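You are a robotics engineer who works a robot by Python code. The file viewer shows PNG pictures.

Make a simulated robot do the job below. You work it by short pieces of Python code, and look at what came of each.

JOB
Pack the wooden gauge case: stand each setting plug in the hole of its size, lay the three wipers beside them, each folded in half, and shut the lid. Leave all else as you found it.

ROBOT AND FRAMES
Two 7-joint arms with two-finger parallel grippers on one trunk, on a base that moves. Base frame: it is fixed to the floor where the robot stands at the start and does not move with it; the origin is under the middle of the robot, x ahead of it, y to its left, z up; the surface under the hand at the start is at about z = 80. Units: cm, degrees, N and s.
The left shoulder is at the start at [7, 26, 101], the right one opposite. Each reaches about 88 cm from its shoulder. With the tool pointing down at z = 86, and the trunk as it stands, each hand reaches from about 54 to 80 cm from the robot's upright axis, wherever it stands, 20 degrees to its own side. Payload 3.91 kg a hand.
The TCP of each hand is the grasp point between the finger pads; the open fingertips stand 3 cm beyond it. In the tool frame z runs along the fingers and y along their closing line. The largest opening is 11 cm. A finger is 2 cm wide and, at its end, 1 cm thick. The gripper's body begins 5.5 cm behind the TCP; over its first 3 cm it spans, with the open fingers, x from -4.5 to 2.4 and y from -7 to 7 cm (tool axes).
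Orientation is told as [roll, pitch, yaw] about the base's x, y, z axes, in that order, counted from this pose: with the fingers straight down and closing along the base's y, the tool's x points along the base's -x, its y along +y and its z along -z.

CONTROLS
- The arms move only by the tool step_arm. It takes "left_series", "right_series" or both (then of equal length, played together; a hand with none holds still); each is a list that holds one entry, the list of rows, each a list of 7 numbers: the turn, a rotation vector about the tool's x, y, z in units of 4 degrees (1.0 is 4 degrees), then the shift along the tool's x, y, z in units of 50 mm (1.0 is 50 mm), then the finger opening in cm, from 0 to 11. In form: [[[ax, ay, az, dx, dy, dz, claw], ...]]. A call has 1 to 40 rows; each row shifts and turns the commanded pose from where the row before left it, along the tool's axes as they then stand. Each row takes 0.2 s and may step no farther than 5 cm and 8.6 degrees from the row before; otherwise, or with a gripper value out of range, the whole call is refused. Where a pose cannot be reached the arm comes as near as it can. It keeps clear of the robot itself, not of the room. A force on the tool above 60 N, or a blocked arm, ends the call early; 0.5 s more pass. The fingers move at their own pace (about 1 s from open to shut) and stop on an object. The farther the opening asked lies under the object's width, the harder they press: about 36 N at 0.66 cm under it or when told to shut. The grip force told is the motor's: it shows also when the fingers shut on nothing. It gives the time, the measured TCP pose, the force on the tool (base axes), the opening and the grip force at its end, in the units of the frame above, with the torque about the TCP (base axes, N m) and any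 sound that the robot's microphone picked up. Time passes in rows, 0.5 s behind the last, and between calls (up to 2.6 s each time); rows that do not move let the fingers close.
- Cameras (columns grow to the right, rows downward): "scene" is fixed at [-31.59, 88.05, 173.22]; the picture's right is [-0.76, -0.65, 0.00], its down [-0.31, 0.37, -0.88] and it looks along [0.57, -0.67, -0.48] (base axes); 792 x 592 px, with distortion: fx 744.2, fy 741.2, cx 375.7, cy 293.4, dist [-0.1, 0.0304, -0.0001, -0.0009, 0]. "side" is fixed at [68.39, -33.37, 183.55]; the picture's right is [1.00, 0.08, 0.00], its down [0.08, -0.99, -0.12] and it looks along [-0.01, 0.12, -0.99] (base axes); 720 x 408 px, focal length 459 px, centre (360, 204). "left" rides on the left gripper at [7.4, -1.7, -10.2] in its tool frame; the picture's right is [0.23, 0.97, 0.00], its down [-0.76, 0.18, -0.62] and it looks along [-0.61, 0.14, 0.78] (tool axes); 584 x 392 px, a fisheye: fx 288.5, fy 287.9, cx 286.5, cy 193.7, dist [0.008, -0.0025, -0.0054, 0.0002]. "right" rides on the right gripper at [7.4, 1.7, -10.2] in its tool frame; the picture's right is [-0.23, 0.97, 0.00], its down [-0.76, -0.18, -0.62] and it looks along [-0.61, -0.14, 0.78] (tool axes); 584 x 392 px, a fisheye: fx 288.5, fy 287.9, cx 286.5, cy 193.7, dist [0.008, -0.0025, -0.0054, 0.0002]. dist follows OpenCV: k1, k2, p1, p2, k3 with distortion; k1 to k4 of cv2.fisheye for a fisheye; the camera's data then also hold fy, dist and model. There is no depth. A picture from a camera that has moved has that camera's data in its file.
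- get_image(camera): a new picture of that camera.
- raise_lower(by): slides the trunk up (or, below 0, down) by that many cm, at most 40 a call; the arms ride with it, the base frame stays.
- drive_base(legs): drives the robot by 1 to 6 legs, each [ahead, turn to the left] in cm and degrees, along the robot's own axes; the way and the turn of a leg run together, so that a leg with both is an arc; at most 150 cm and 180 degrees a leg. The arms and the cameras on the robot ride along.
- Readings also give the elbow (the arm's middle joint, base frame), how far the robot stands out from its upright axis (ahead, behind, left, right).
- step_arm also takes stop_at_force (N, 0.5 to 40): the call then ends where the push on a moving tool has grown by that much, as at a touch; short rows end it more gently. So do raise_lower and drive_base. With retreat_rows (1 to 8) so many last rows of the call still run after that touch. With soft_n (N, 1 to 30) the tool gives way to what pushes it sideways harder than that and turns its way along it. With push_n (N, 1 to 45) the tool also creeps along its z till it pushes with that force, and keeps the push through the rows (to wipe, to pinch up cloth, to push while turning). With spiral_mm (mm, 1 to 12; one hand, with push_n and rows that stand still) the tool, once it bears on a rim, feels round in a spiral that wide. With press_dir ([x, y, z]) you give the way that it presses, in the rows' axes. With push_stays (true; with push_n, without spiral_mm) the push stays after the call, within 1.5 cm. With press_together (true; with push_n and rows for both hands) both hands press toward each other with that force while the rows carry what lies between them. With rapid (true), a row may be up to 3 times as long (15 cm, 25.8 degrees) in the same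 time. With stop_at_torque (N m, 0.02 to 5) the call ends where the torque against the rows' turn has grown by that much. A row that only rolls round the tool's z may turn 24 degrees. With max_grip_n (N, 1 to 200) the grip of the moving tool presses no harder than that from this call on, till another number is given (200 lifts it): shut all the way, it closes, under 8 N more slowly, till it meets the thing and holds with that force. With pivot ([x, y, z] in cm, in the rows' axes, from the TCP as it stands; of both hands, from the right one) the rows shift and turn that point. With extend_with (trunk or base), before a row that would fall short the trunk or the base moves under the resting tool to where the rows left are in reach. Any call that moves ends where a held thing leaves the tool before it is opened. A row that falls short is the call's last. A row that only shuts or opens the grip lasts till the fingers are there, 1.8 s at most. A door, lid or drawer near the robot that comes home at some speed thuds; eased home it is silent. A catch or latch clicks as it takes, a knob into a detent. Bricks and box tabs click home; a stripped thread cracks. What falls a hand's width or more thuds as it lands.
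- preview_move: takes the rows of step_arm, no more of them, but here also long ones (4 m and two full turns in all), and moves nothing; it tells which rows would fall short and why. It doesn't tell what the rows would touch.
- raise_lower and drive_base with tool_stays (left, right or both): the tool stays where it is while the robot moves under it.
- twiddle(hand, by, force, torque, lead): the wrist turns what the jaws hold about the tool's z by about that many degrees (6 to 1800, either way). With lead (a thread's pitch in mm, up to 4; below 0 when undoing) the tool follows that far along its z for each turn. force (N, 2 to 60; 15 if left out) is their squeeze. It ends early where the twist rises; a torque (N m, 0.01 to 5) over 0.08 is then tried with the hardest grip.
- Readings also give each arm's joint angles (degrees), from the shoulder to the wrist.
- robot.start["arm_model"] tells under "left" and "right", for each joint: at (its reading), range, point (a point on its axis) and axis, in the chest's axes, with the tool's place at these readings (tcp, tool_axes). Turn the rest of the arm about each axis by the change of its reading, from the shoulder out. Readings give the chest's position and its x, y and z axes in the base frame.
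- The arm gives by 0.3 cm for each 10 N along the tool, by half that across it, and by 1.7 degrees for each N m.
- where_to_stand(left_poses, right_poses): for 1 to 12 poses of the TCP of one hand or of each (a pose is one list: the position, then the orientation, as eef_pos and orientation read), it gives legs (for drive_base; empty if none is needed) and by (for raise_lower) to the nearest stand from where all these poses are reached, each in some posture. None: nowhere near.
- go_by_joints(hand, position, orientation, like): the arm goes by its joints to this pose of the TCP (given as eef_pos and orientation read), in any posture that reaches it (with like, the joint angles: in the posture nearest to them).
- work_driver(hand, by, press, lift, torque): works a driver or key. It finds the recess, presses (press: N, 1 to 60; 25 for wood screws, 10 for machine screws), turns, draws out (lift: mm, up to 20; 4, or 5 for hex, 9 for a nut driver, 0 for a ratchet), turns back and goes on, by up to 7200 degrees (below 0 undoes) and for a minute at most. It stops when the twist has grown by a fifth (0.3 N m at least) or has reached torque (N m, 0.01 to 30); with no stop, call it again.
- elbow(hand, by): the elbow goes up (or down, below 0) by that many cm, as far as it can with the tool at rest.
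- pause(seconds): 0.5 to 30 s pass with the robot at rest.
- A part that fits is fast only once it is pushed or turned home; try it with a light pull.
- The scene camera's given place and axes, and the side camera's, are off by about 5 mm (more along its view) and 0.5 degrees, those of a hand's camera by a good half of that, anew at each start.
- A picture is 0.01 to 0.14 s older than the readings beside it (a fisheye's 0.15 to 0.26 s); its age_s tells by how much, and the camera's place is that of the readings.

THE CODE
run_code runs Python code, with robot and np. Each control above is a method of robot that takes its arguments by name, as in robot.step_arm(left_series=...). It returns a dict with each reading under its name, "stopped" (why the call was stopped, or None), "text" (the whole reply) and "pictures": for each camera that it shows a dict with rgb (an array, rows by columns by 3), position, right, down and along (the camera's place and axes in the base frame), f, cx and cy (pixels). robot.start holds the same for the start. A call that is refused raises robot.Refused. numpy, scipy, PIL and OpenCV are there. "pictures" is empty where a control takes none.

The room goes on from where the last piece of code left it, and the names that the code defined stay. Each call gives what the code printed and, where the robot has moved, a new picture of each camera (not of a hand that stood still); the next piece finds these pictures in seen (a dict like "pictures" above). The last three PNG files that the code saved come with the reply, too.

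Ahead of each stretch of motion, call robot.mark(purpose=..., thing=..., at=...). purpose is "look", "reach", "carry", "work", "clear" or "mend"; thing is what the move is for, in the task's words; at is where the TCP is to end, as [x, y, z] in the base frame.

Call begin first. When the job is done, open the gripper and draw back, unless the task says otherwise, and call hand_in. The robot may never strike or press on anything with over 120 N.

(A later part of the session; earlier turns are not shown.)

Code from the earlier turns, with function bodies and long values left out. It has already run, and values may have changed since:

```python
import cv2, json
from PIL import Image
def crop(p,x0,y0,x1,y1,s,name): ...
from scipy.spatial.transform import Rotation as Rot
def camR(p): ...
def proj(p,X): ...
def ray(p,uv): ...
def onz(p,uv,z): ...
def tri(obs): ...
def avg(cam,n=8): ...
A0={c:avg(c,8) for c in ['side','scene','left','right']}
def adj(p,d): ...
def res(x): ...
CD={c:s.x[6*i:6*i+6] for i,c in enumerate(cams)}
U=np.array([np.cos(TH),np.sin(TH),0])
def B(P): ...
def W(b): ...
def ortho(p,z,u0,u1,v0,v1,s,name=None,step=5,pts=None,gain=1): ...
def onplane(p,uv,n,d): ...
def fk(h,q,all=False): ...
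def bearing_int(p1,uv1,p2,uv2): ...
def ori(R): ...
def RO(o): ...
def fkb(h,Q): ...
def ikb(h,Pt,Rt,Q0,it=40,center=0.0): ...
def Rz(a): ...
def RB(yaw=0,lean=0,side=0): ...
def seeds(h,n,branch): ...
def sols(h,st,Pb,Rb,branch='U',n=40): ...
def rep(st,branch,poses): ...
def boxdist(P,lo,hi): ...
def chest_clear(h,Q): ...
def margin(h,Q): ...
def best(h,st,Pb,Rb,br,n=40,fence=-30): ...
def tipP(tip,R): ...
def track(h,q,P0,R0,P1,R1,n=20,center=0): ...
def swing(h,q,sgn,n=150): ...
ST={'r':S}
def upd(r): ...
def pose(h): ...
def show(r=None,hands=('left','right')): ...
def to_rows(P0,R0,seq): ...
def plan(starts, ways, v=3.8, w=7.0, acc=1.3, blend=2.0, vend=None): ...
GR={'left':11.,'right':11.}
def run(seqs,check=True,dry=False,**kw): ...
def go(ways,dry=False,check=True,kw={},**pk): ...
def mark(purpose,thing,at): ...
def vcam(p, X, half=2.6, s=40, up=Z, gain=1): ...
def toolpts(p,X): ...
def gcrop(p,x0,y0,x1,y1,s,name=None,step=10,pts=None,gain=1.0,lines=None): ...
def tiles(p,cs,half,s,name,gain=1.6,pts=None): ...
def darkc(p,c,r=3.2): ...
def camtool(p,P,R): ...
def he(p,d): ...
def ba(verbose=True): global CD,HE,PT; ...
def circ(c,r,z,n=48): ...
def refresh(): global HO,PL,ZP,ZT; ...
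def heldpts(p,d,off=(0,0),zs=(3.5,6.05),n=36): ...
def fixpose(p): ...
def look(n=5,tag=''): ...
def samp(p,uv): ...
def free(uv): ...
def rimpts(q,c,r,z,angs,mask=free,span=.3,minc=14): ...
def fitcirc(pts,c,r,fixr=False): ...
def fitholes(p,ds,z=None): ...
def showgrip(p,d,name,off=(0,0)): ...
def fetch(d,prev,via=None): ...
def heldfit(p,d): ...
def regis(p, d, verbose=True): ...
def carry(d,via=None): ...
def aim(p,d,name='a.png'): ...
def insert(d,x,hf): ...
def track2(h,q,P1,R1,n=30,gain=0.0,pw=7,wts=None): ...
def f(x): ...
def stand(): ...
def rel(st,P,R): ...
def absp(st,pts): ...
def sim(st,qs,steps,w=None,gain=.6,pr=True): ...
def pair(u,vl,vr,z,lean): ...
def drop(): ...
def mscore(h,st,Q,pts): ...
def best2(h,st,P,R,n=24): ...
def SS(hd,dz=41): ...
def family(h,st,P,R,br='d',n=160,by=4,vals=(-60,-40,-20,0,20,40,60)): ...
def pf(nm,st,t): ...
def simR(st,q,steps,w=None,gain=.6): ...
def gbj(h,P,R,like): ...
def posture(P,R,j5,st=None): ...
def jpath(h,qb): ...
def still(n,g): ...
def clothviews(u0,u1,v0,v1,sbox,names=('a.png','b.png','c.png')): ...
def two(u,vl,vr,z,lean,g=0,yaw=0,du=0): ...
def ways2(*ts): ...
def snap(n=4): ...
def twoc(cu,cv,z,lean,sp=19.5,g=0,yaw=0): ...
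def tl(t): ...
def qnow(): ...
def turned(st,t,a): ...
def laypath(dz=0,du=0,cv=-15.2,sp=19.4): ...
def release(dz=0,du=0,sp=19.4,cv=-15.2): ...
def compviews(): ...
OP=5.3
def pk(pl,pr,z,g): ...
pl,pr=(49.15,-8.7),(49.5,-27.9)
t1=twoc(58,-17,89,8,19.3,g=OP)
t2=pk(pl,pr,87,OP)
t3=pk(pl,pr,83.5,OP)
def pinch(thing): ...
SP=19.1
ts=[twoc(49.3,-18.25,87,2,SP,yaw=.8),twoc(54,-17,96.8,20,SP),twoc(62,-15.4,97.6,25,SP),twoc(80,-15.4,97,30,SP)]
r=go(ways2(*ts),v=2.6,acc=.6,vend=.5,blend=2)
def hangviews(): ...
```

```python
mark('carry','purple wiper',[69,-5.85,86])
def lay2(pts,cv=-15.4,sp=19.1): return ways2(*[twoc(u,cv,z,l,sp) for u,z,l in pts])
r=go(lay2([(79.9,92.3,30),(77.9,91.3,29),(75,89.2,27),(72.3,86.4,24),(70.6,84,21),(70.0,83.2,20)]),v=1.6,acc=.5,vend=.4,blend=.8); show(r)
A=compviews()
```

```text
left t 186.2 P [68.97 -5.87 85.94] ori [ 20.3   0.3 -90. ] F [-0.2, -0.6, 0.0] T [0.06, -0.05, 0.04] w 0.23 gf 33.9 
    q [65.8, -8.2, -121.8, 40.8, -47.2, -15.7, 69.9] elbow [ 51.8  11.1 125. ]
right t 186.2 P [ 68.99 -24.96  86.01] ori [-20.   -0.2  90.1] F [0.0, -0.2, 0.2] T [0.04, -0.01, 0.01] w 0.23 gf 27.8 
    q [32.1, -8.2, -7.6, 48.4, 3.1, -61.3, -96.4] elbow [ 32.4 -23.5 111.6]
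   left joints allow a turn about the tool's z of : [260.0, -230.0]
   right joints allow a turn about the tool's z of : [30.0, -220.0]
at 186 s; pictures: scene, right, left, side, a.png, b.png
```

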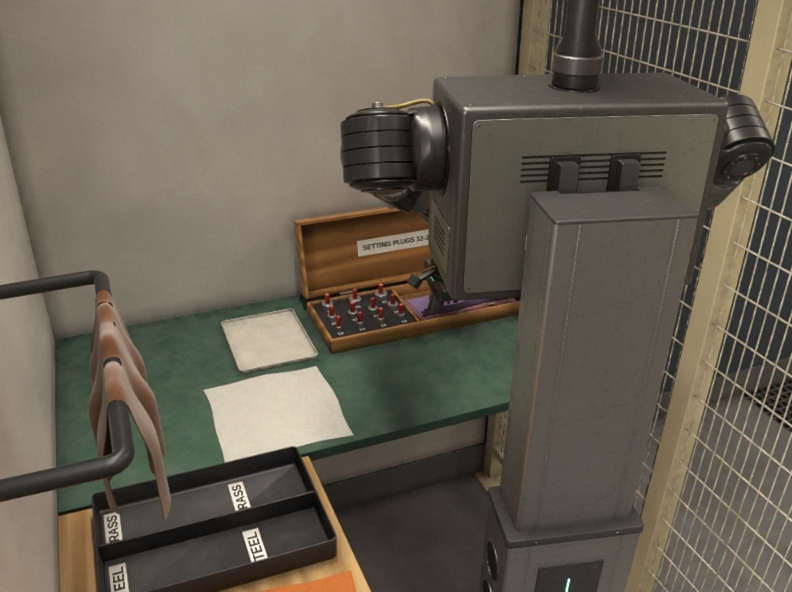

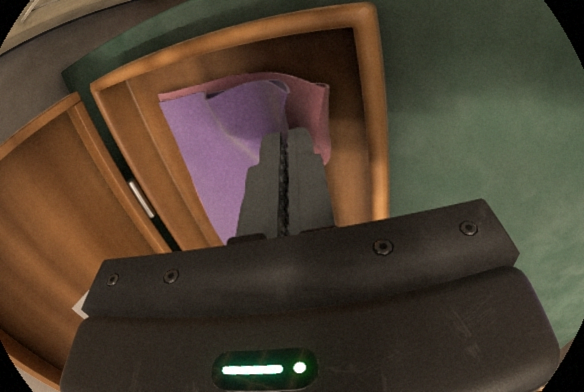

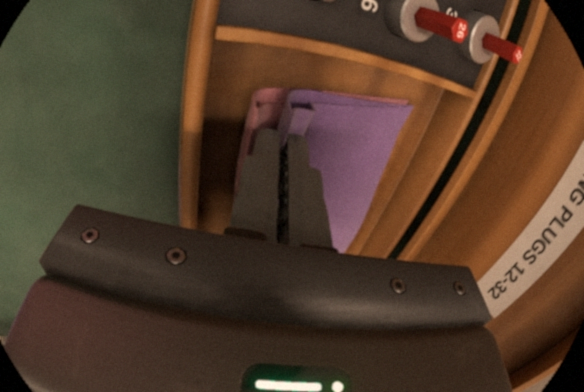

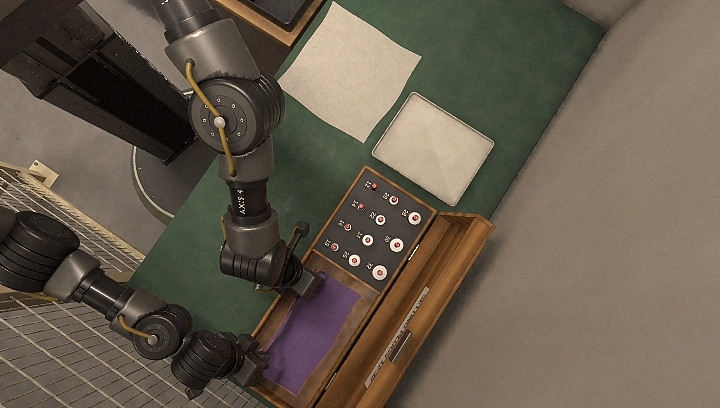

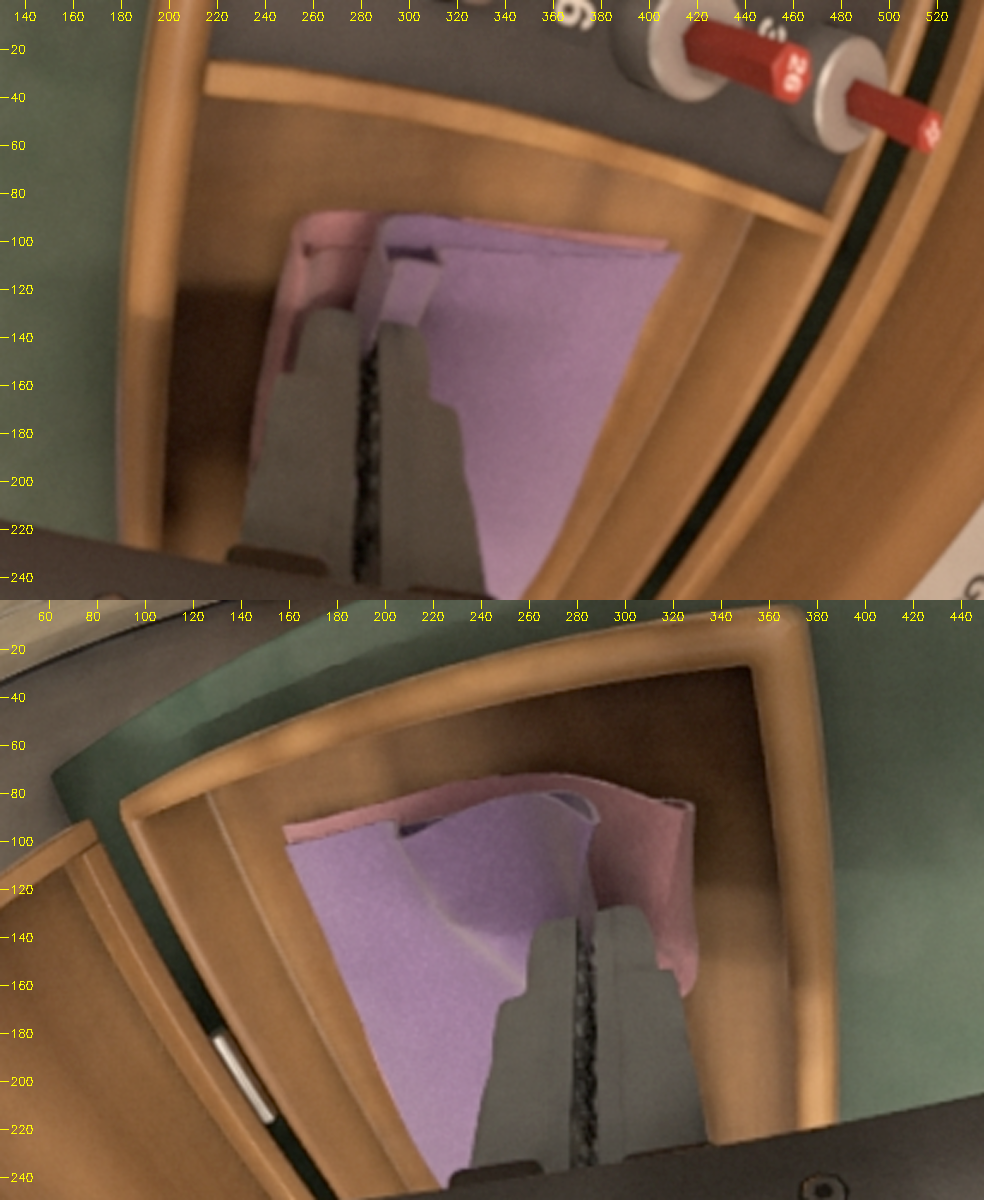

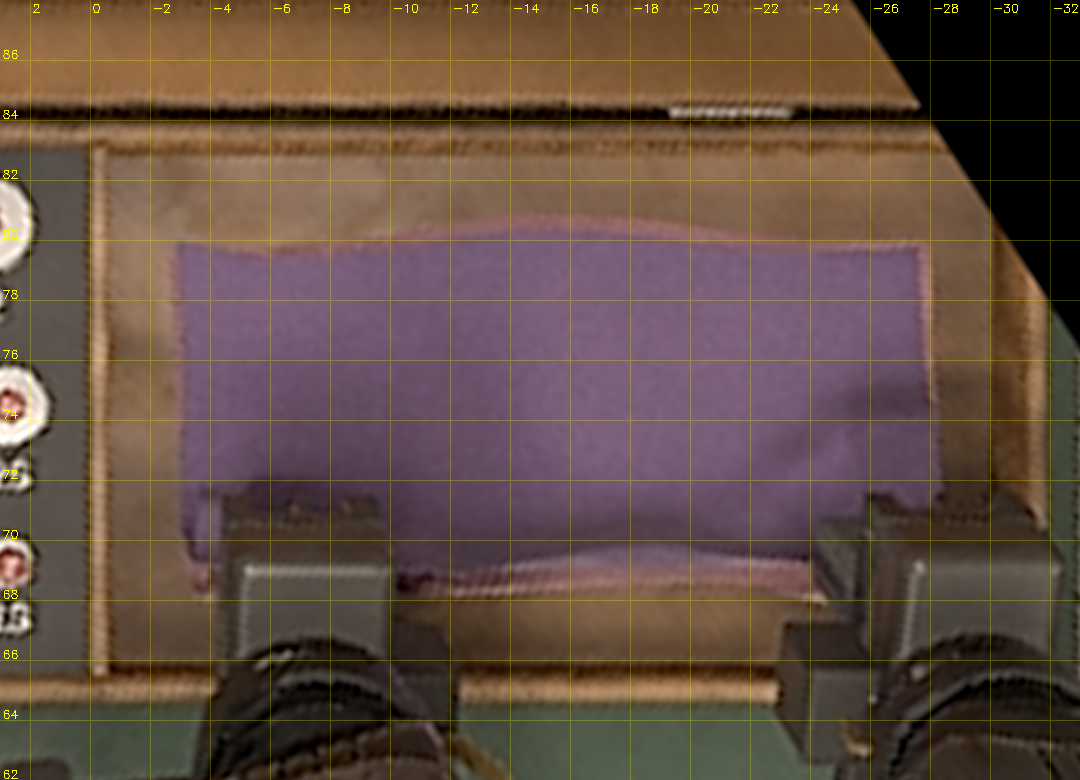

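```python
ps=pair(49.25,48.2,29.0,80.15,0)+pair(49.25,48.2,29,85,0)+pair(52,48.2,29,94,18)
R_=[]
for u0 in (8.5,12,16,20):
    for hd in (30,38,45,52,60):
        v0=3.2+(u0-8.5)*np.tan(np.radians((hd-13.8)/2))*.3
        s_=(u0,v0,hd,41); m=[best2(h,s_,P,R,30) for h,P,R in ps]; R_.append((min(m),(u0,round(v0,1),hd),m))
for r_ in sorted(R_,reverse=True)[:10]: print(r_)
```

```text
(1, (16, np.float64(3.8), 45), [11, 8, 18, 7, 30, 1])
(1, (16, np.float64(3.5), 30), [19, 1, 29, 2, 33, 6])
(0, (12, np.float64(3.4), 38), [11, 8, 21, 0, 31, 6])
(0, (12, np.float64(3.3), 30), [27, 3, 30, 0, 36, 8])
(0, (8.5, np.float64(3.2), 30), [13, 5, 27, 0, 35, 8])
(-3, (20, np.float64(3.9), 38), [30, 1, 29, -3, 31, 2])
(-3, (16, np.float64(3.7), 38), [23, 7, 28, -3, 33, 4])
(-13, (20, np.float64(3.7), 30), [30, -1, 25, -13, 35, 4])
(-99, (20, np.float64(4.7), 60), [-99, 18, 1, 13, 19, -99])
(-99, (20, np.float64(4.4), 52), [9, 11, 14, 14, 28, -99])
at 186 s; pictures: none, as the robot has not moved
```

```python
def restand(s_from,s_to,t):
    a=s_to[2]-s_from[2]; c0=np.array([s_from[0],s_from[1],s_from[3]]); c1=np.array([s_to[0],s_to[1],s_to[3]])
    return {h:(Rz(a)@(t[h][0]-c0)+c1,Rz(a)@t[h][1],t[h][2]) for h in t}
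st=stand(); WL,WR=(49.25,48.1),(49.25,28.9)
for sW in [(16,3.65,45,st[3]),(18,4,48,st[3])]:
  for zz in (92.5,):
    hv=pk(WL,WR,zz,OP); pre=restand(sW,st,hv); print(sW,pre['left'][0],pre['right'][0])
    sD=(sW[0],sW[1],-12,st[3])
    lift=twoc(54,36,96.5,22,19.1,yaw=12); 
    sim(st,qnow(),[('up',tl(twoc(66,-15.4,90,16))),('pre',tl(pre)),('stand',sW),('hover',tl(hv)),('pinch',tl(pk(WL,WR,83.15,0))),('l0',tl(twoc(49.6,38.5,87,4,19.1))),('lift',tl(lift)),('stand',sD),('turned',tl(restand(sW,sD,lift))),('over',tl(twoc(80,-15.4,97,30))),('near',tl(twoc(70,-15.4,84,20)))])
    print({h:x[0] for h,x in restand(sW,sD,lift).items()})
```

```text
(16, 3.65, 45, np.float64(40.66)) [63.782 -2.224 92.5  ] [ 47.376 -12.199  92.5  ]
up       | l e0.0 [74, -1, -114, 65, -60, -21, 81] el[56, 15, 130] ch7.6 | r e0.0 [26, -6, -11, 73, 5, -83, -96] el[29, -24, 109] ch6.0
pre      | l e0.0 [80, 0, -127, 65, -52, 5, 25] el[57, 15, 133] ch7.9 | r e0.0 [16, 1, -49, 96, 40, -110, -35] el[21, -25, 106] ch6.8
hover    | l e0.0 [79, 0, -126, 64, -53, 5, 24] el[30, 51, 133] ch8.0 | r e0.0 [15, 1, -49, 96, 39, -110, -35] el[47, 0, 106] ch6.8
pinch    | l e0.0 [66, -7, -132, 40, -47, 10, 15] el[31, 46, 125] ch6.6 | r e0.0 [9, -6, -37, 79, 37, -90, -44] el[41, 0, 105] ch4.4
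l0       | l e0.0 [76, 2, -124, 64, -50, -1, 21] el[29, 52, 131] ch8.2 | r e0.0 [15, 2, -53, 92, 41, -104, -34] el[47, -1, 106] ch6.9
lift     | l e0.0 [81, 12, -115, 93, -48, -25, 42] el[25, 57, 135] ch9.7 | r e0.0 [30, 18, -71, 112, 32, -114, -20] el[59, -2, 110] ch9.7
turned   | l e0.0 [81, 12, -114, 93, -48, -25, 42] el[65, 25, 135] ch9.7 | r e0.0 [30, 18, -71, 112, 32, -114, -20] el[34, -36, 110] ch9.7
over     | l e0.0 [77, -1, -107, 65, -63, -35, 77] el[63, 16, 132] ch7.6 | r e0.0 [28, -7, -7, 78, 5, -77, -99] el[39, -23, 110] ch6.1
near     | l e0.0 [63, -4, -110, 60, -56, -34, 75] el[59, 15, 124] ch6.8 | r e0.0 [16, -5, -7, 76, 4, -73, -99] el[32, -22, 106] ch5.9
{'left': array([69.785, -3.053, 99.282]), 'right': array([ 56.28 , -16.559,  99.282])}
(18, 4, 48, np.float64(40.66)) [62.171 -3.514 92.5  ] [ 45.266 -12.616  92.5  ]
up       | l e0.0 [74, -1, -114, 65, -60, -21, 81] el[56, 15, 130] ch7.6 | r e0.0 [26, -6, -11, 73, 5, -83, -96] el[29, -24, 109] ch6.0
pre      | l e0.0 [80, -2, -127, 66, -52, 4, 25] el[56, 15, 133] ch7.7 | r e0.0 [14, 4, -51, 100, 40, -111, -30] el[20, -27, 105] ch7.6
hover    | l e0.0 [79, -1, -126, 66, -53, 4, 24] el[30, 52, 133] ch7.8 | r e0.0 [14, 4, -51, 100, 40, -111, -30] el[49, 0, 105] ch7.6
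pinch    | l e0.0 [67, -8, -131, 43, -47, 8, 15] el[31, 46, 125] ch6.5 | r e0.0 [6, -4, -39, 84, 38, -92, -41] el[43, 0, 105] ch5.3
l0       | l e0.0 [75, 1, -124, 66, -50, -2, 21] el[29, 52, 131] ch8.0 | r e0.0 [14, 5, -55, 96, 41, -106, -29] el[50, 0, 105] ch7.6
lift     | l e0.0 [81, 11, -115, 94, -48, -26, 42] el[25, 57, 135] ch9.5 | r e0.1 [18, 15, -54, 117, 4, -115, -6] el[57, -3, 107] ch9.4
turned   | l e0.0 [81, 11, -114, 94, -48, -26, 41] el[67, 24, 134] ch9.5 | r e0.1 [17, 15, -52, 117, 1, -115, -5] el[31, -33, 107] ch9.3
over     | l e0.0 [76, -2, -107, 69, -66, -37, 81] el[65, 16, 132] ch7.6 | r e0.0 [27, -2, -7, 82, -19, -78, -74] el[39, -26, 109] ch7.1
near     | l e0.0 [63, -5, -111, 63, -58, -36, 78] el[61, 15, 124] ch6.7 | r e0.0 [15, 2, -11, 80, -18, -73, -73] el[32, -26, 106] ch7.7
{'left': array([70.058, -3.952, 99.282]), 'right': array([ 55.864, -16.732,  99.282])}
at 186 s; pictures: none, as the robot has not moved
```

```python
sc0=adj(A0['scene'],CD['scene']); l0=he(A0['left'],CD['left'])
im=A0['left']['rgb'].copy(); im=cv2.resize(im,None,fx=2,fy=2)
for zr,col in((133,(255,0,0)),(123,(255,255,0)),(113,(0,255,255)),(103,(255,0,255))):
    a=onz(sc0,[(100,275)],zr)[0]; b=onz(sc0,[(128,462)],zr)[0]; t1_=onz(sc0,[(104,296)],zr)[0]; t2_=onz(sc0,[(112,362)],zr)[0]; t3_=onz(sc0,[(118,402)],zr)[0]
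    f1=onplane(sc0,[(168,520)],U,B(t3_)[0])[0]; f2=onplane(sc0,[(113,507)],U,B(t3_)[0])[0]
    print(zr,'far',B(a).round(0),'near',B(b).round(0),'towels u',B(t1_)[0].round(0),B(t3_)[0].round(0),'flap',B(f1).round(0),B(f2).round(0),'tube dia',(14*np.linalg.norm(a-sc0['position'])/744*.9).round(1))
    pts=[a+(b-a)*s for s in np.linspace(0,1,12)]+[np.r_[t1_[:2],z] for z in np.linspace(f1[2],zr,8)]
    for u,v in proj(l0,pts): cv2.circle(im,(int(2*u),int(2*v)),3,col,-1)
Image.fromarray(im).save('a.png')
gcrop(A0['scene'],0,250,220,560,3.5,'b.png',step=20,gain=1.4)
```

```text
133 far [ 15.  65. 133.] near [-20.  65. 133.] towels u 9.0 -12.0 flap [-12.  63. 118.] [-12.  67. 121.] tube dia 1.6
123 far [ 36.  66. 123.] near [ -8.  65. 123.] towels u 29.0 3.0 flap [  3.  63. 104.] [  3.  69. 108.] tube dia 2.0
113 far [ 57.  66. 113.] near [  4.  66. 113.] towels u 48.0 17.0 flap [17. 63. 90.] [17. 70. 95.] tube dia 2.4
103 far [ 78.  67. 103.] near [ 16.  67. 103.] towels u 68.0 31.0 flap [31. 63. 76.] [31. 71. 82.] tube dia 2.8
at 186 s; pictures: a.png, b.png
```

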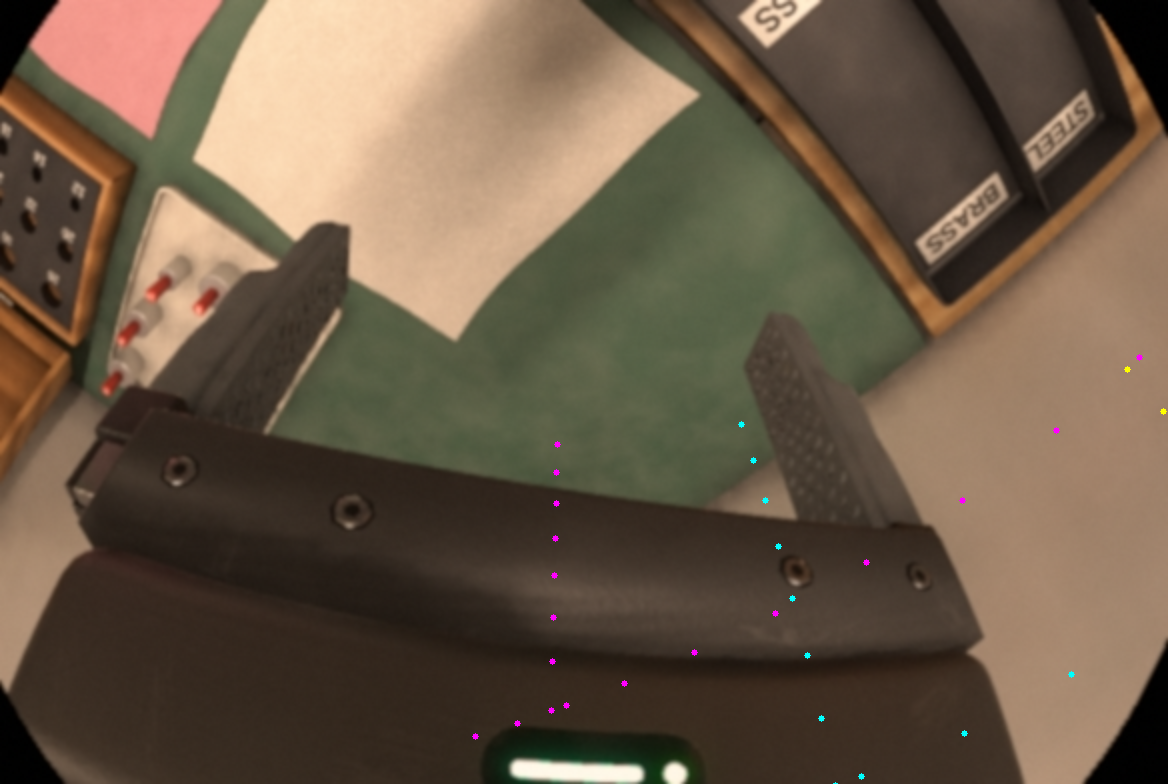

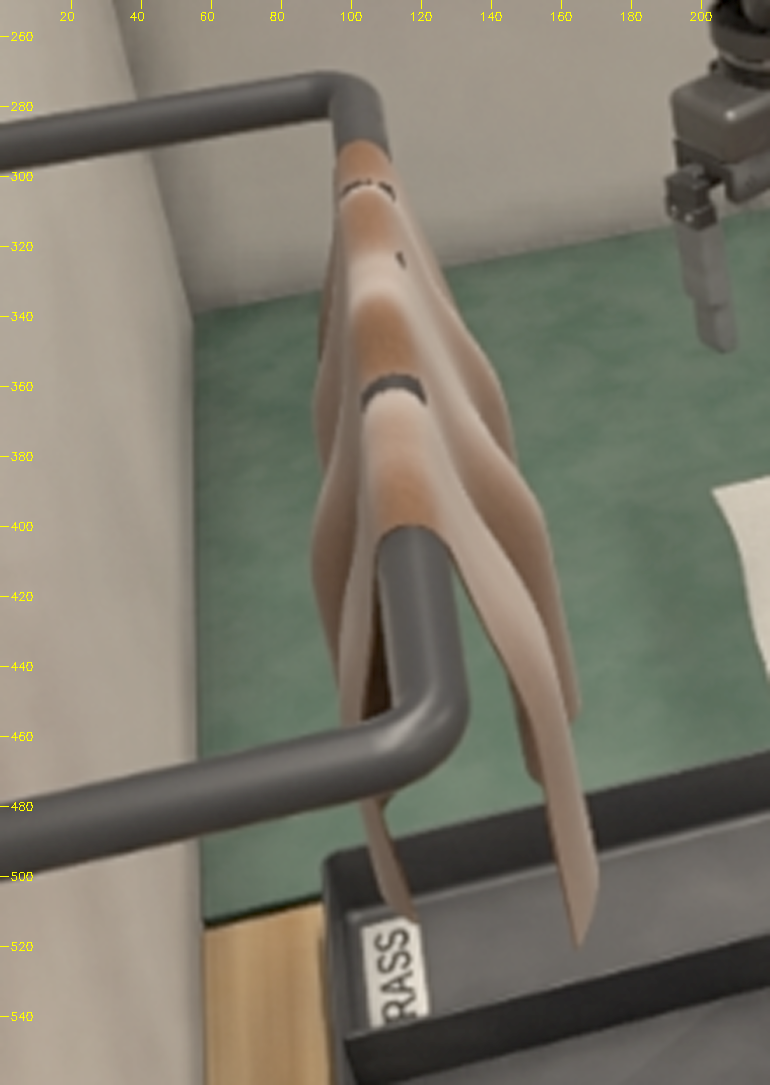

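```python
sW=(17,3.7,46.5,st[3]); sD=(17,3.7,-11,st[3])
hv=pk(WL,WR,92.8,OP); pre=restand(sW,st,hv)
lifts=[twoc(49.6,38,86,3,19.1),twoc(52,35,92,12,19.1,yaw=14),restand(sD,sW,twoc(60,-15.4,99.5,25,19.1))['left'] and restand(sD,sW,twoc(60,-15.4,99.5,25,19.1))]
print(lifts[2]['left'][0],lifts[2]['right'][0])
sim(st,qnow(),[('up',tl(twoc(66,-15.4,90,16))),('pre',tl(pre)),('stand',sW),('pinch',tl(pk(WL,WR,83.15,0)))]+[('l',tl(t)) for t in lifts]+[('stand',sD),('turned',tl(twoc(60,-15.4,99.5,25,19.1))),('over',tl(twoc(80,-15.4,97,30))),('near',tl(twoc(70,-15.4,84,20)))])
mark('clear','purple wiper',[65,-5.9,92.5])
cur={h:pose(h) for h in('left','right')}
r=run({h:[(*cur[h],2.0)] for h in cur},check=False)
r=go(ways2(twoc(68.6,-15.4,87.2,20,SP,g=2.2),twoc(66,-15.4,90,16,SP,g=3.5),pre),v=3,acc=.6,blend=1.2); show(r)
A=compviews()
```

```text
[ 47.477  33.765 102.219] [ 63.586  23.503 102.219]
up       | l e0.0 [74, -1, -114, 65, -60, -21, 81] el[56, 15, 130] ch7.6 | r e0.0 [26, -6, -11, 73, 5, -83, -96] el[29, -24, 109] ch6.0
pre      | l e0.0 [80, -1, -127, 66, -52, 5, 25] el[57, 15, 133] ch7.9 | r e0.0 [15, 3, -50, 99, 40, -111, -33] el[21, -26, 106] ch7.2
pinch    | l e0.0 [67, -8, -132, 42, -46, 10, 16] el[31, 46, 125] ch6.5 | r e0.0 [8, -5, -38, 81, 38, -91, -43] el[42, 0, 105] ch4.8
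l        | l e0.0 [75, 0, -125, 62, -49, 0, 21] el[30, 51, 130] ch7.8 | r e0.0 [13, 2, -51, 93, 41, -103, -34] el[47, -1, 105] ch7.1
l        | l e0.0 [78, 7, -117, 85, -53, -18, 44] el[27, 55, 133] ch8.9 | r e0.0 [19, 15, -59, 109, 35, -110, -34] el[55, -4, 107] ch9.2
l        | l e0.0 [83, -13, -116, 101, -84, -31, 131] el[36, 45, 136] ch6.0 | r e0.0 [8, 13, -29, 122, 38, -101, -105] el[51, -8, 105] ch9.3
turned   | l e0.0 [84, -14, -117, 102, -82, -30, 131] el[62, 10, 137] ch5.9 | r e0.0 [8, 13, -29, 122, 38, -101, -105] el[25, -32, 105] ch9.3
over     | l e0.0 [83, -7, -123, 68, -57, -24, 89] el[64, 14, 136] ch7.0 | r e0.0 [27, -12, -3, 80, 30, -76, -126] el[40, -19, 110] ch5.0
near     | l e0.0 [69, -9, -125, 62, -52, -25, 87] el[60, 13, 127] ch6.2 | r e0.0 [15, -12, 0, 78, 26, -71, -126] el[33, -18, 107] ch3.8
Traceback (most recent call last):
  File "code84", line 10, in <module>
    r=go(ways2(twoc(68.6,-15.4,87.2,20,SP,g=2.2),twoc(66,-15.4,90,16,SP,g=3.5),pre),v=3,acc=.6,blend=1.2); show(r)
  File "code16", line 54, in go
    seqs=plan({h:(*pose(h),GR[h]) for h in ways},ways,**pk); return run(seqs,check=check,dry=dry,**kw)
                                                                    ~~~^^^^^^^^^^^^^^^^^^^^^^^^^^^^^^^
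  File "code16", line 49, in run
    if 'short' in t and 'would fall short' in t: raise RuntimeError(t)
                                                 ^^^^^^^^^^^^^^^^^^^^^
RuntimeError: right hand would fall short: row 14, 15, 16, 17 (row 14: the arm would meet the robot's body; short by 1.6 cm and 5.0 degrees; another posture of the arm reaches the last pose; with extend_with the robot looks for a place from which the rows are in reach)
at 187 s; pictures: scene, right, left, side
```

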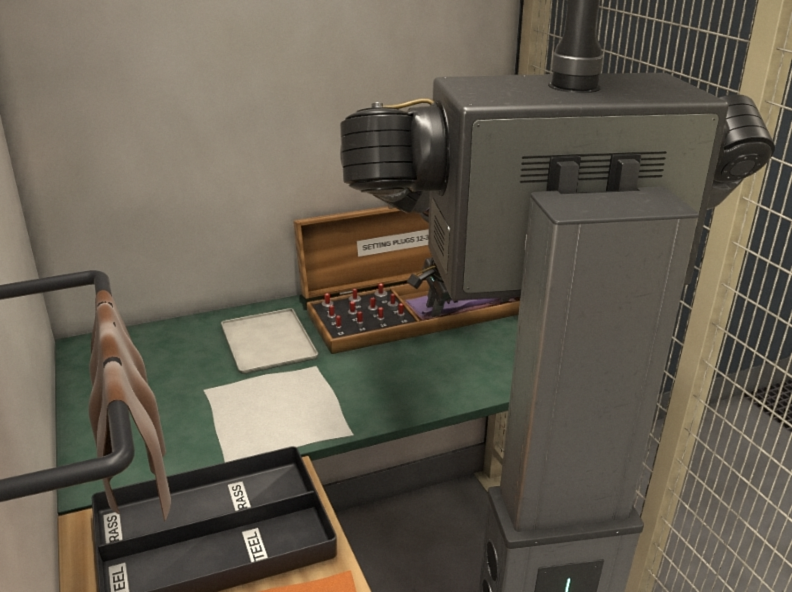

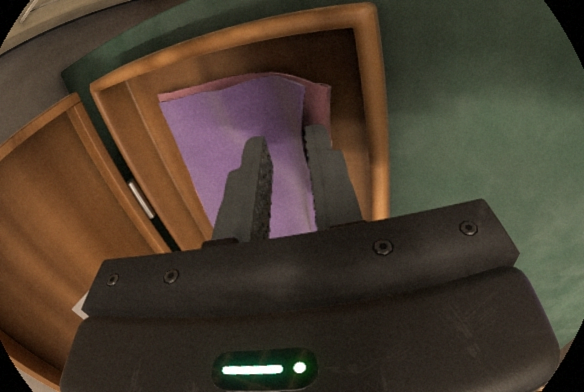

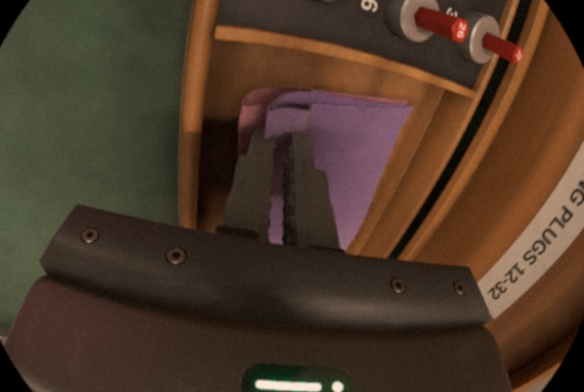

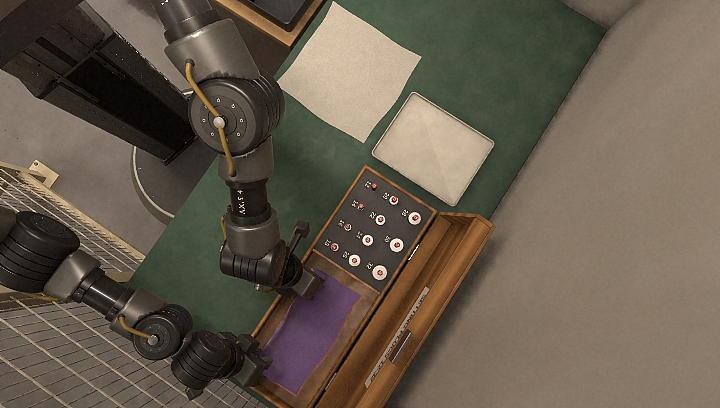

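```python
def prev(ts,hands=('left','right')):
    a={h+'_series':[to_rows(*pose(h),[t[h] for t in ts])] for h in hands}
    return robot.preview_move(**a)['text']
def interp(a,b,n):
    out=[]
    for s in np.linspace(0,1,n+1)[1:]:
        out.append({h:(a[h][0]+(b[h][0]-a[h][0])*s,a[h][1]@Rot.from_rotvec(Rot.from_matrix(a[h][1].T@b[h][1]).as_rotvec()*s).as_matrix(),b[h][2]) for h in a})
    return out
st=stand()
def variant(sW,sD,lifts,zr=86.5,show_=True):
    hv=pk(WL,WR,92.8,OP); hv['right']=(np.array([*WR,zr]),hv['right'][1],OP); pre=restand(sW,st,hv)
    mid=interp(twoc(66,-15.4,90,16),pre,2)[0]; mid['right']=(mid['right'][0]+[0,0,1.5],mid['right'][1],OP)
    turned=twoc(66,-15.4,100,25,19.1)
    seq=[twoc(68.6,-15.4,87.2,20,SP,g=2.2),twoc(66,-15.4,90,16,SP,g=3.5),mid,pre,restand(sW,st,pk(WL,WR,83.15,0))]+[restand(sW,st,t) for t in lifts]+[restand(sD,st,t) for t in(turned,twoc(80,-15.4,97,30),twoc(80,-15.4,92.5,30),twoc(70,-15.4,84,20))]
    print(sW,prev(seq))
    if show_: sim(st,qnow(),[('up',tl(seq[1])),('mid',tl(mid)),('pre',tl(pre)),('stand',sW),('pinch',tl(pk(WL,WR,83.15,0)))]+[('l',tl(t)) for t in lifts]+[('l',tl(restand(sD,sW,turned))),('stand',sD),('turned',tl(turned)),('over',tl(twoc(80,-15.4,97,30))),('near',tl(twoc(70,-15.4,84,20)))])
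    return seq
lifts=[twoc(50,38,85,6,19.1,yaw=6),twoc(53,36,92,18,19.1,yaw=28)]
for sW in [(17,3.7,46.5,st[3]),(19,3.9,50,st[3]),(14,3.6,42,st[3])]:
    variant(sW,(sW[0],sW[1],-11,st[3]),lifts,show_=sW[0]==17)
```

```text
(17, 3.7, 46.5, np.float64(40.66)) every row is in reach
up       | l e0.0 [74, -1, -114, 64, -60, -21, 81] el[55, 15, 130] ch7.6 | r e0.0 [26, -6, -11, 73, 5, -83, -96] el[29, -24, 109] ch6.0
mid      | l e0.0 [77, 1, -120, 68, -55, -9, 53] el[57, 16, 132] ch8.0 | r e0.0 [17, -3, -31, 85, 26, -95, -69] el[23, -24, 106] ch6.1
pre      | l e0.0 [80, 0, -126, 66, -53, 4, 24] el[57, 15, 133] ch7.9 | r e0.0 [10, -2, -44, 87, 43, -98, -42] el[19, -22, 105] ch5.8
pinch    | l e0.0 [67, -7, -132, 42, -47, 9, 15] el[31, 46, 125] ch6.5 | r e0.0 [8, -6, -38, 81, 40, -91, -45] el[42, 0, 105] ch4.7
l        | l e0.0 [73, 3, -123, 66, -47, -6, 26] el[28, 52, 129] ch8.2 | r e0.0 [13, 3, -52, 92, 42, -100, -40] el[48, -1, 105] ch7.4
l        | l e0.0 [75, 9, -114, 92, -55, -31, 60] el[25, 55, 131] ch9.2 | r e0.0 [19, 16, -58, 108, 34, -102, -48] el[56, -5, 107] ch9.5
l        | l e0.0 [80, -6, -108, 93, -84, -34, 114] el[33, 48, 134] ch7.0 | r e0.0 [14, 5, -21, 112, 30, -100, -108] el[50, -2, 106] ch8.0
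turned   | l e0.0 [81, -7, -110, 93, -82, -33, 114] el[63, 14, 135] ch6.9 | r e0.0 [14, 5, -21, 112, 30, -100, -108] el[30, -27, 106] ch8.0
over     | l e0.0 [80, -5, -115, 67, -61, -30, 84] el[64, 15, 134] ch7.2 | r e0.0 [27, -10, -4, 81, 23, -77, -118] el[39, -20, 110] ch5.3
near     | l e0.0 [66, -7, -118, 61, -54, -29, 81] el[60, 14, 125] ch6.4 | r e0.0 [15, -10, -2, 78, 21, -72, -119] el[32, -19, 106] ch4.4
(19, 3.9, 50, np.float64(40.66)) left hand would fall short: row 8 (row 8: the arm would meet the other arm; short by 1.3 cm and 5.0 degrees; another posture of the arm reaches the last pose; with extend_with the robot looks for a place from which the rows are in reach)
right hand would fall short: row 7, 8 (row 7: the arm would meet the robot's body; short by 7.2 cm and 20.0 degrees; another posture of the arm reaches the last pose; with extend_with the robot looks for a place from which the rows are in reach)
(14, 3.6, 42, np.float64(40.66)) every row is in reach
at 187 s; pictures: scene, side
```

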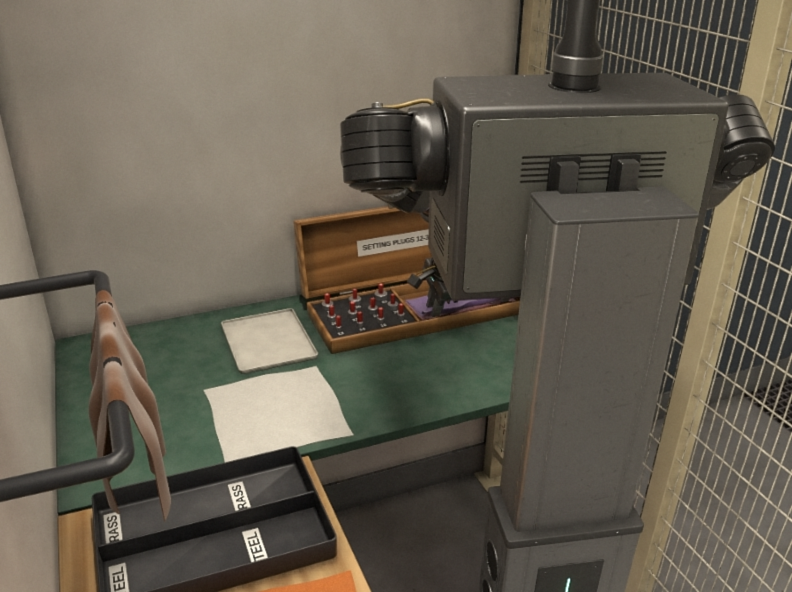

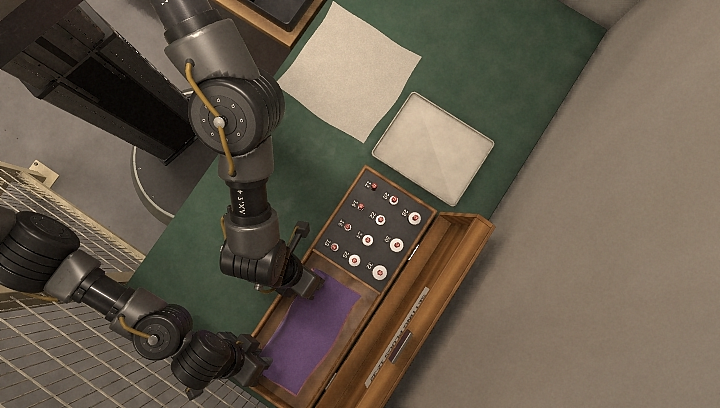

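```python
sW=(15.5,3.65,44,st[3]); sD=(15.5,3.65,-11,st[3])
seq=variant(sW,sD,lifts,show_=False)
mark('clear','purple wiper',seq[3]['left'][0])
r=go(ways2(*seq[:4]),v=3,acc=.6,blend=1.2); show(r)
A=snap(); ortho(A['side'],82.2,62,88,-33,3,30,'b.png',step=2,gain=1.3)
```

```text
(15.5, 3.65, 44, np.float64(40.66)) every row is in reach
left t 190.2 P [64.14 -1.59 92.83] ori [   0.2   -0.2 -147.8] F [-0.3, -0.6, -0.5] T [0.06, -0.04, 0.01] w 5.13 gf 0.1 
    q [79.7, 1.2, -125.6, 65.2, -52.9, 4.6, 24.7] elbow [ 56.9  16.3 133.2]
right t 190.2 P [ 47.89 -11.86  86.56] ori [-0.2  0.1 32.2] F [-0.3, -0.4, 0.2] T [0.06, -0.04, 0.0] w 5.13 gf 0.0 
    q [12.1, -4.0, -43.7, 83.9, 43.8, -97.7, -45.8] elbow [ 20.1 -21.5 105.4]
   left joints allow a turn about the tool's z of : [210.0, -180.0]
   right joints allow a turn about the tool's z of : [80.0, -190.0]
at 190 s; pictures: scene, right, left, side, b.png
```

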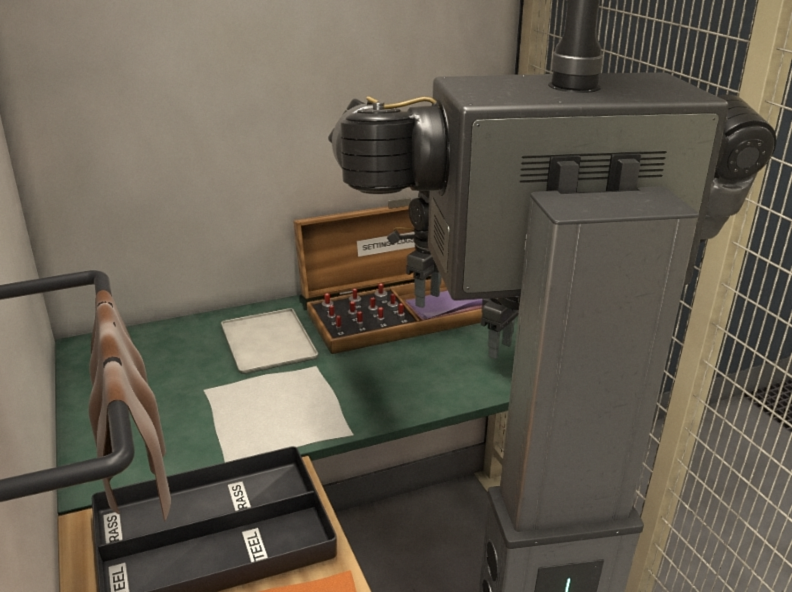

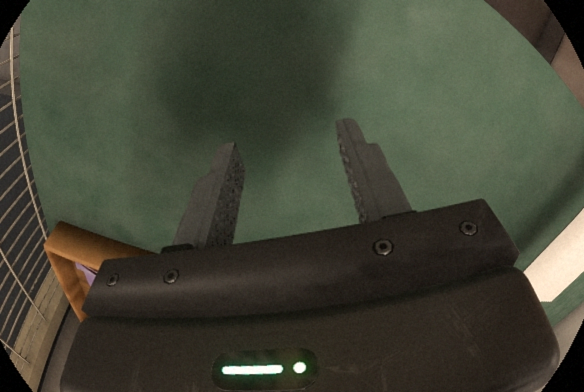

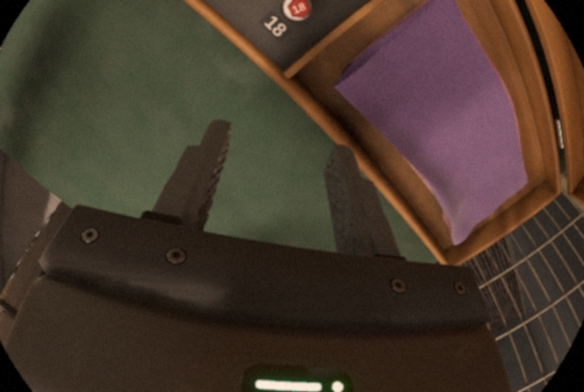

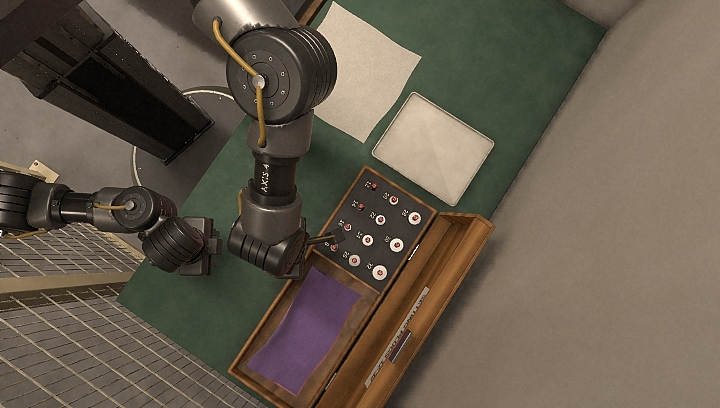

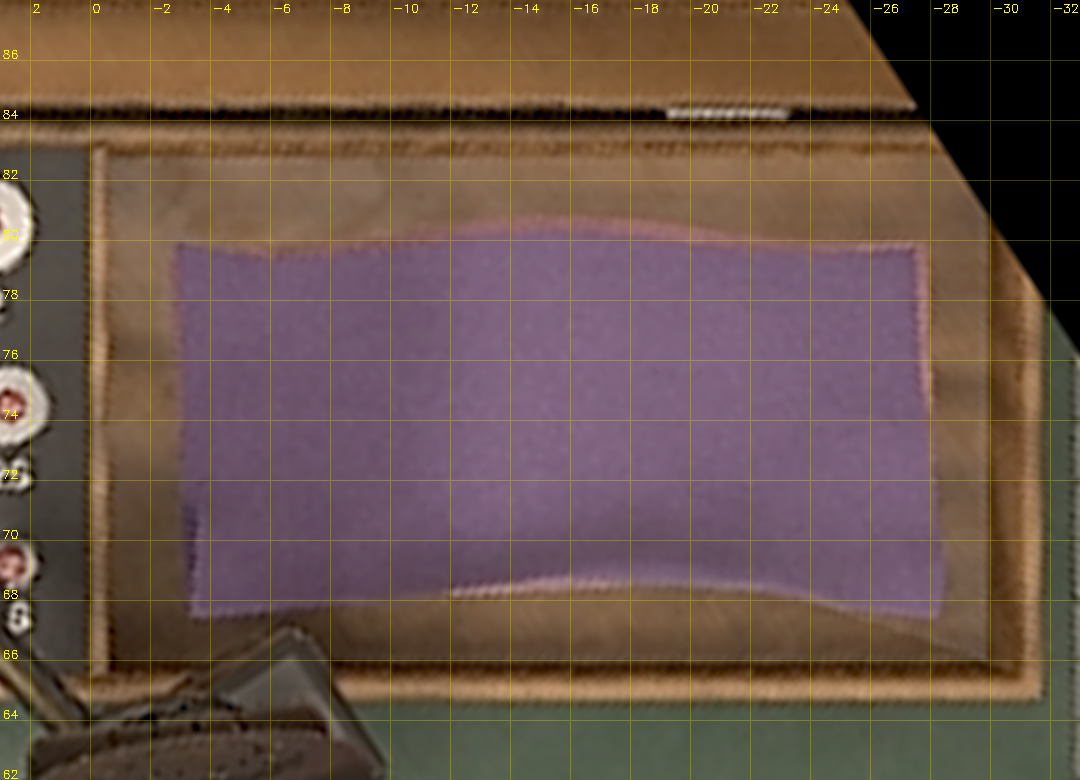

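```python
mark('reach','white wiper',[*WL,92.8])
r=upd(robot.drive_base(legs=[[7.07,35],[0,22.8]])); show(r); print(stand())
```

```text
left t 193.9 P [48.89 48.34 92.81] ori [  0.2  -0.2 -89.5] F [0.3, -0.4, -0.1] T [0.06, 0.04, 0.0] w 5.13 gf 0.1 
    q [79.6, 1.1, -125.4, 65.0, -53.1, 4.6, 24.8] elbow [ 29.9  51.6 133.1]
right t 193.9 P [48.96 29.16 86.48] ori [-0.2  0.2 90.3] F [0.1, 0.0, -0.1] T [0.0, 0.01, 0.0] w 5.13 gf 0.1 
    q [12.1, -4.1, -43.5, 83.8, 43.6, -97.5, -45.8] elbow [ 42.5   0.4 105.4]
(np.float64(15.36559004812884), np.float64(3.7229883793592364), 44.5, np.float64(40.69999999999999))
at 194 s; pictures: scene, right, left, side
```

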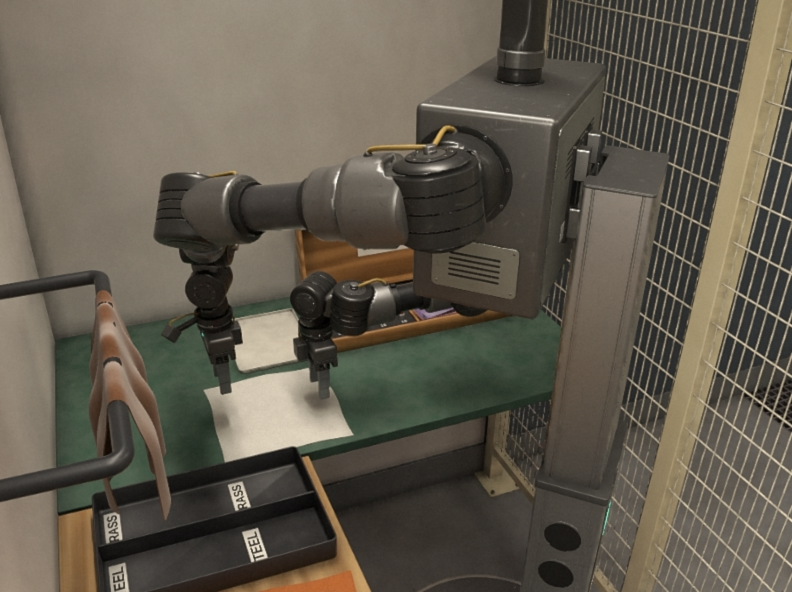

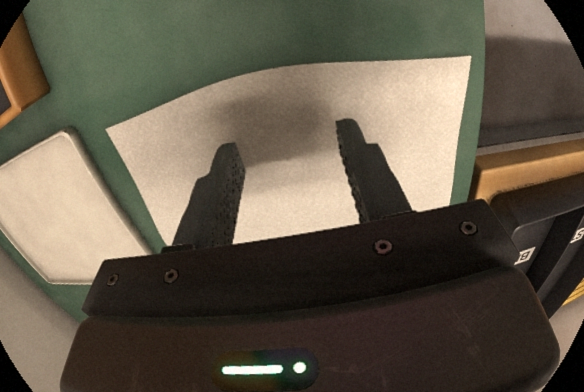

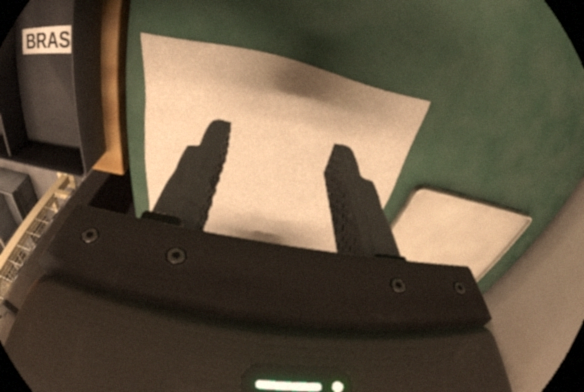

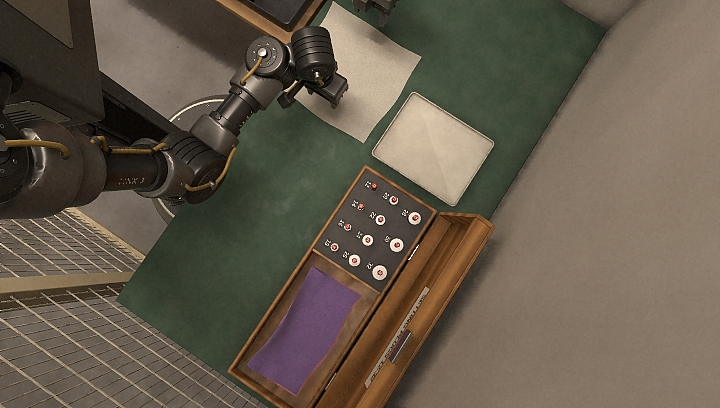

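```python
sW=stand(); sD=(sW[0],sW[1],-11,sW[3]); turned=twoc(66,-15.4,100,25,19.1)
print(prev([pk(WL,WR,83.15,0)]+lifts+[restand(sD,sW,t) for t in(turned,twoc(80,-15.4,97,30),twoc(80,-15.4,92.5,30),twoc(70,-15.4,84,20))]))
mark('reach','white wiper',[*WL,83.15])
r=go(ways2(pk(WL,WR,83.5,OP)),v=2.5,acc=.9,vend=.5); show(r)
pinch('white wiper')
A7=clothviews(33,65,22,55,(195,350,360,470))
```

```text
every row is in reach
left t 195.9 P [49.33 48.1  83.51] ori [  0.   0. -90.] F [-0.1, -0.5, -0.3] T [0.07, -0.02, 0.01] w 5.13 gf 0.0 
    q [65.3, -6.3, -125.6, 38.2, -50.5, 7.4, 10.7] elbow [ 30.6  45.5 124.5]
right t 195.9 P [49.32 28.87 83.52] ori [-0.2  0.2 90.3] F [0.1, -0.2, 0.2] T [0.02, 0.01, 0.0] w 5.13 gf 0.1 
    q [10.0, -6.9, -37.8, 78.4, 41.0, -90.8, -48.5] elbow [ 40.5   0.7 105.3]
   left joints allow a turn about the tool's z of : [200.0, -290.0]
   right joints allow a turn about the tool's z of : [10.0, -310.0]
left t 197.6 P [49.3  47.99 83.15] ori [  0.    0.2 -90. ] F [-0.3, 0.1, 9.3] T [0.07, 0.04, -0.02] w 5.13 gf 0.2 
    q [64.5, -7.2, -126.3, 35.9, -50.2, 8.3, 10.2] elbow [ 30.7  44.9 124. ]
right t 197.6 P [49.25 28.88 83.13] ori [ 0.  -0.2 89.9] F [-0.1, -2.5, 10.3] T [-0.07, 0.04, 0.03] w 5.17 gf 1.5 
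    q [9.6, -7.7, -36.2, 77.4, 40.2, -89.4, -48.9] elbow [ 40.    0.9 105.4]
   left_mean force : [-0.11, 0.21, 7.28]
   right_mean force : [-0.41, -0.94, 6.77]
   left joints allow a turn about the tool's z of : [200.0, -290.0]
   right joints allow a turn about the tool's z of : [0.0, -300.0]
left t 203.0 P [49.38 47.98 83.15] ori [  0.3   0.2 -89.9] F [1.1, -1.5, 8.3] T [0.07, 0.01, -0.01] w 0.53 gf 4.5 
    q [64.5, -7.0, -125.9, 36.2, -50.1, 7.9, 10.2] elbow [ 30.7  45.  124. ]
right t 203.0 P [49.24 28.93 83.13] ori [ 0.1 -0.1 90.1] F [0.2, 1.3, 8.3] T [0.04, 0.03, 0.0] w 0.61 gf 4.0 
    q [9.7, -7.7, -36.3, 77.3, 40.0, -89.6, -48.8] elbow [ 40.    0.9 105.4]
   left joints allow a turn about the tool's z of : [200.0, -290.0]
   right joints allow a turn about the tool's z of : [0.0, -300.0]
at 203 s; pictures: scene, right, left, side, a.png, b.png, c.png
```

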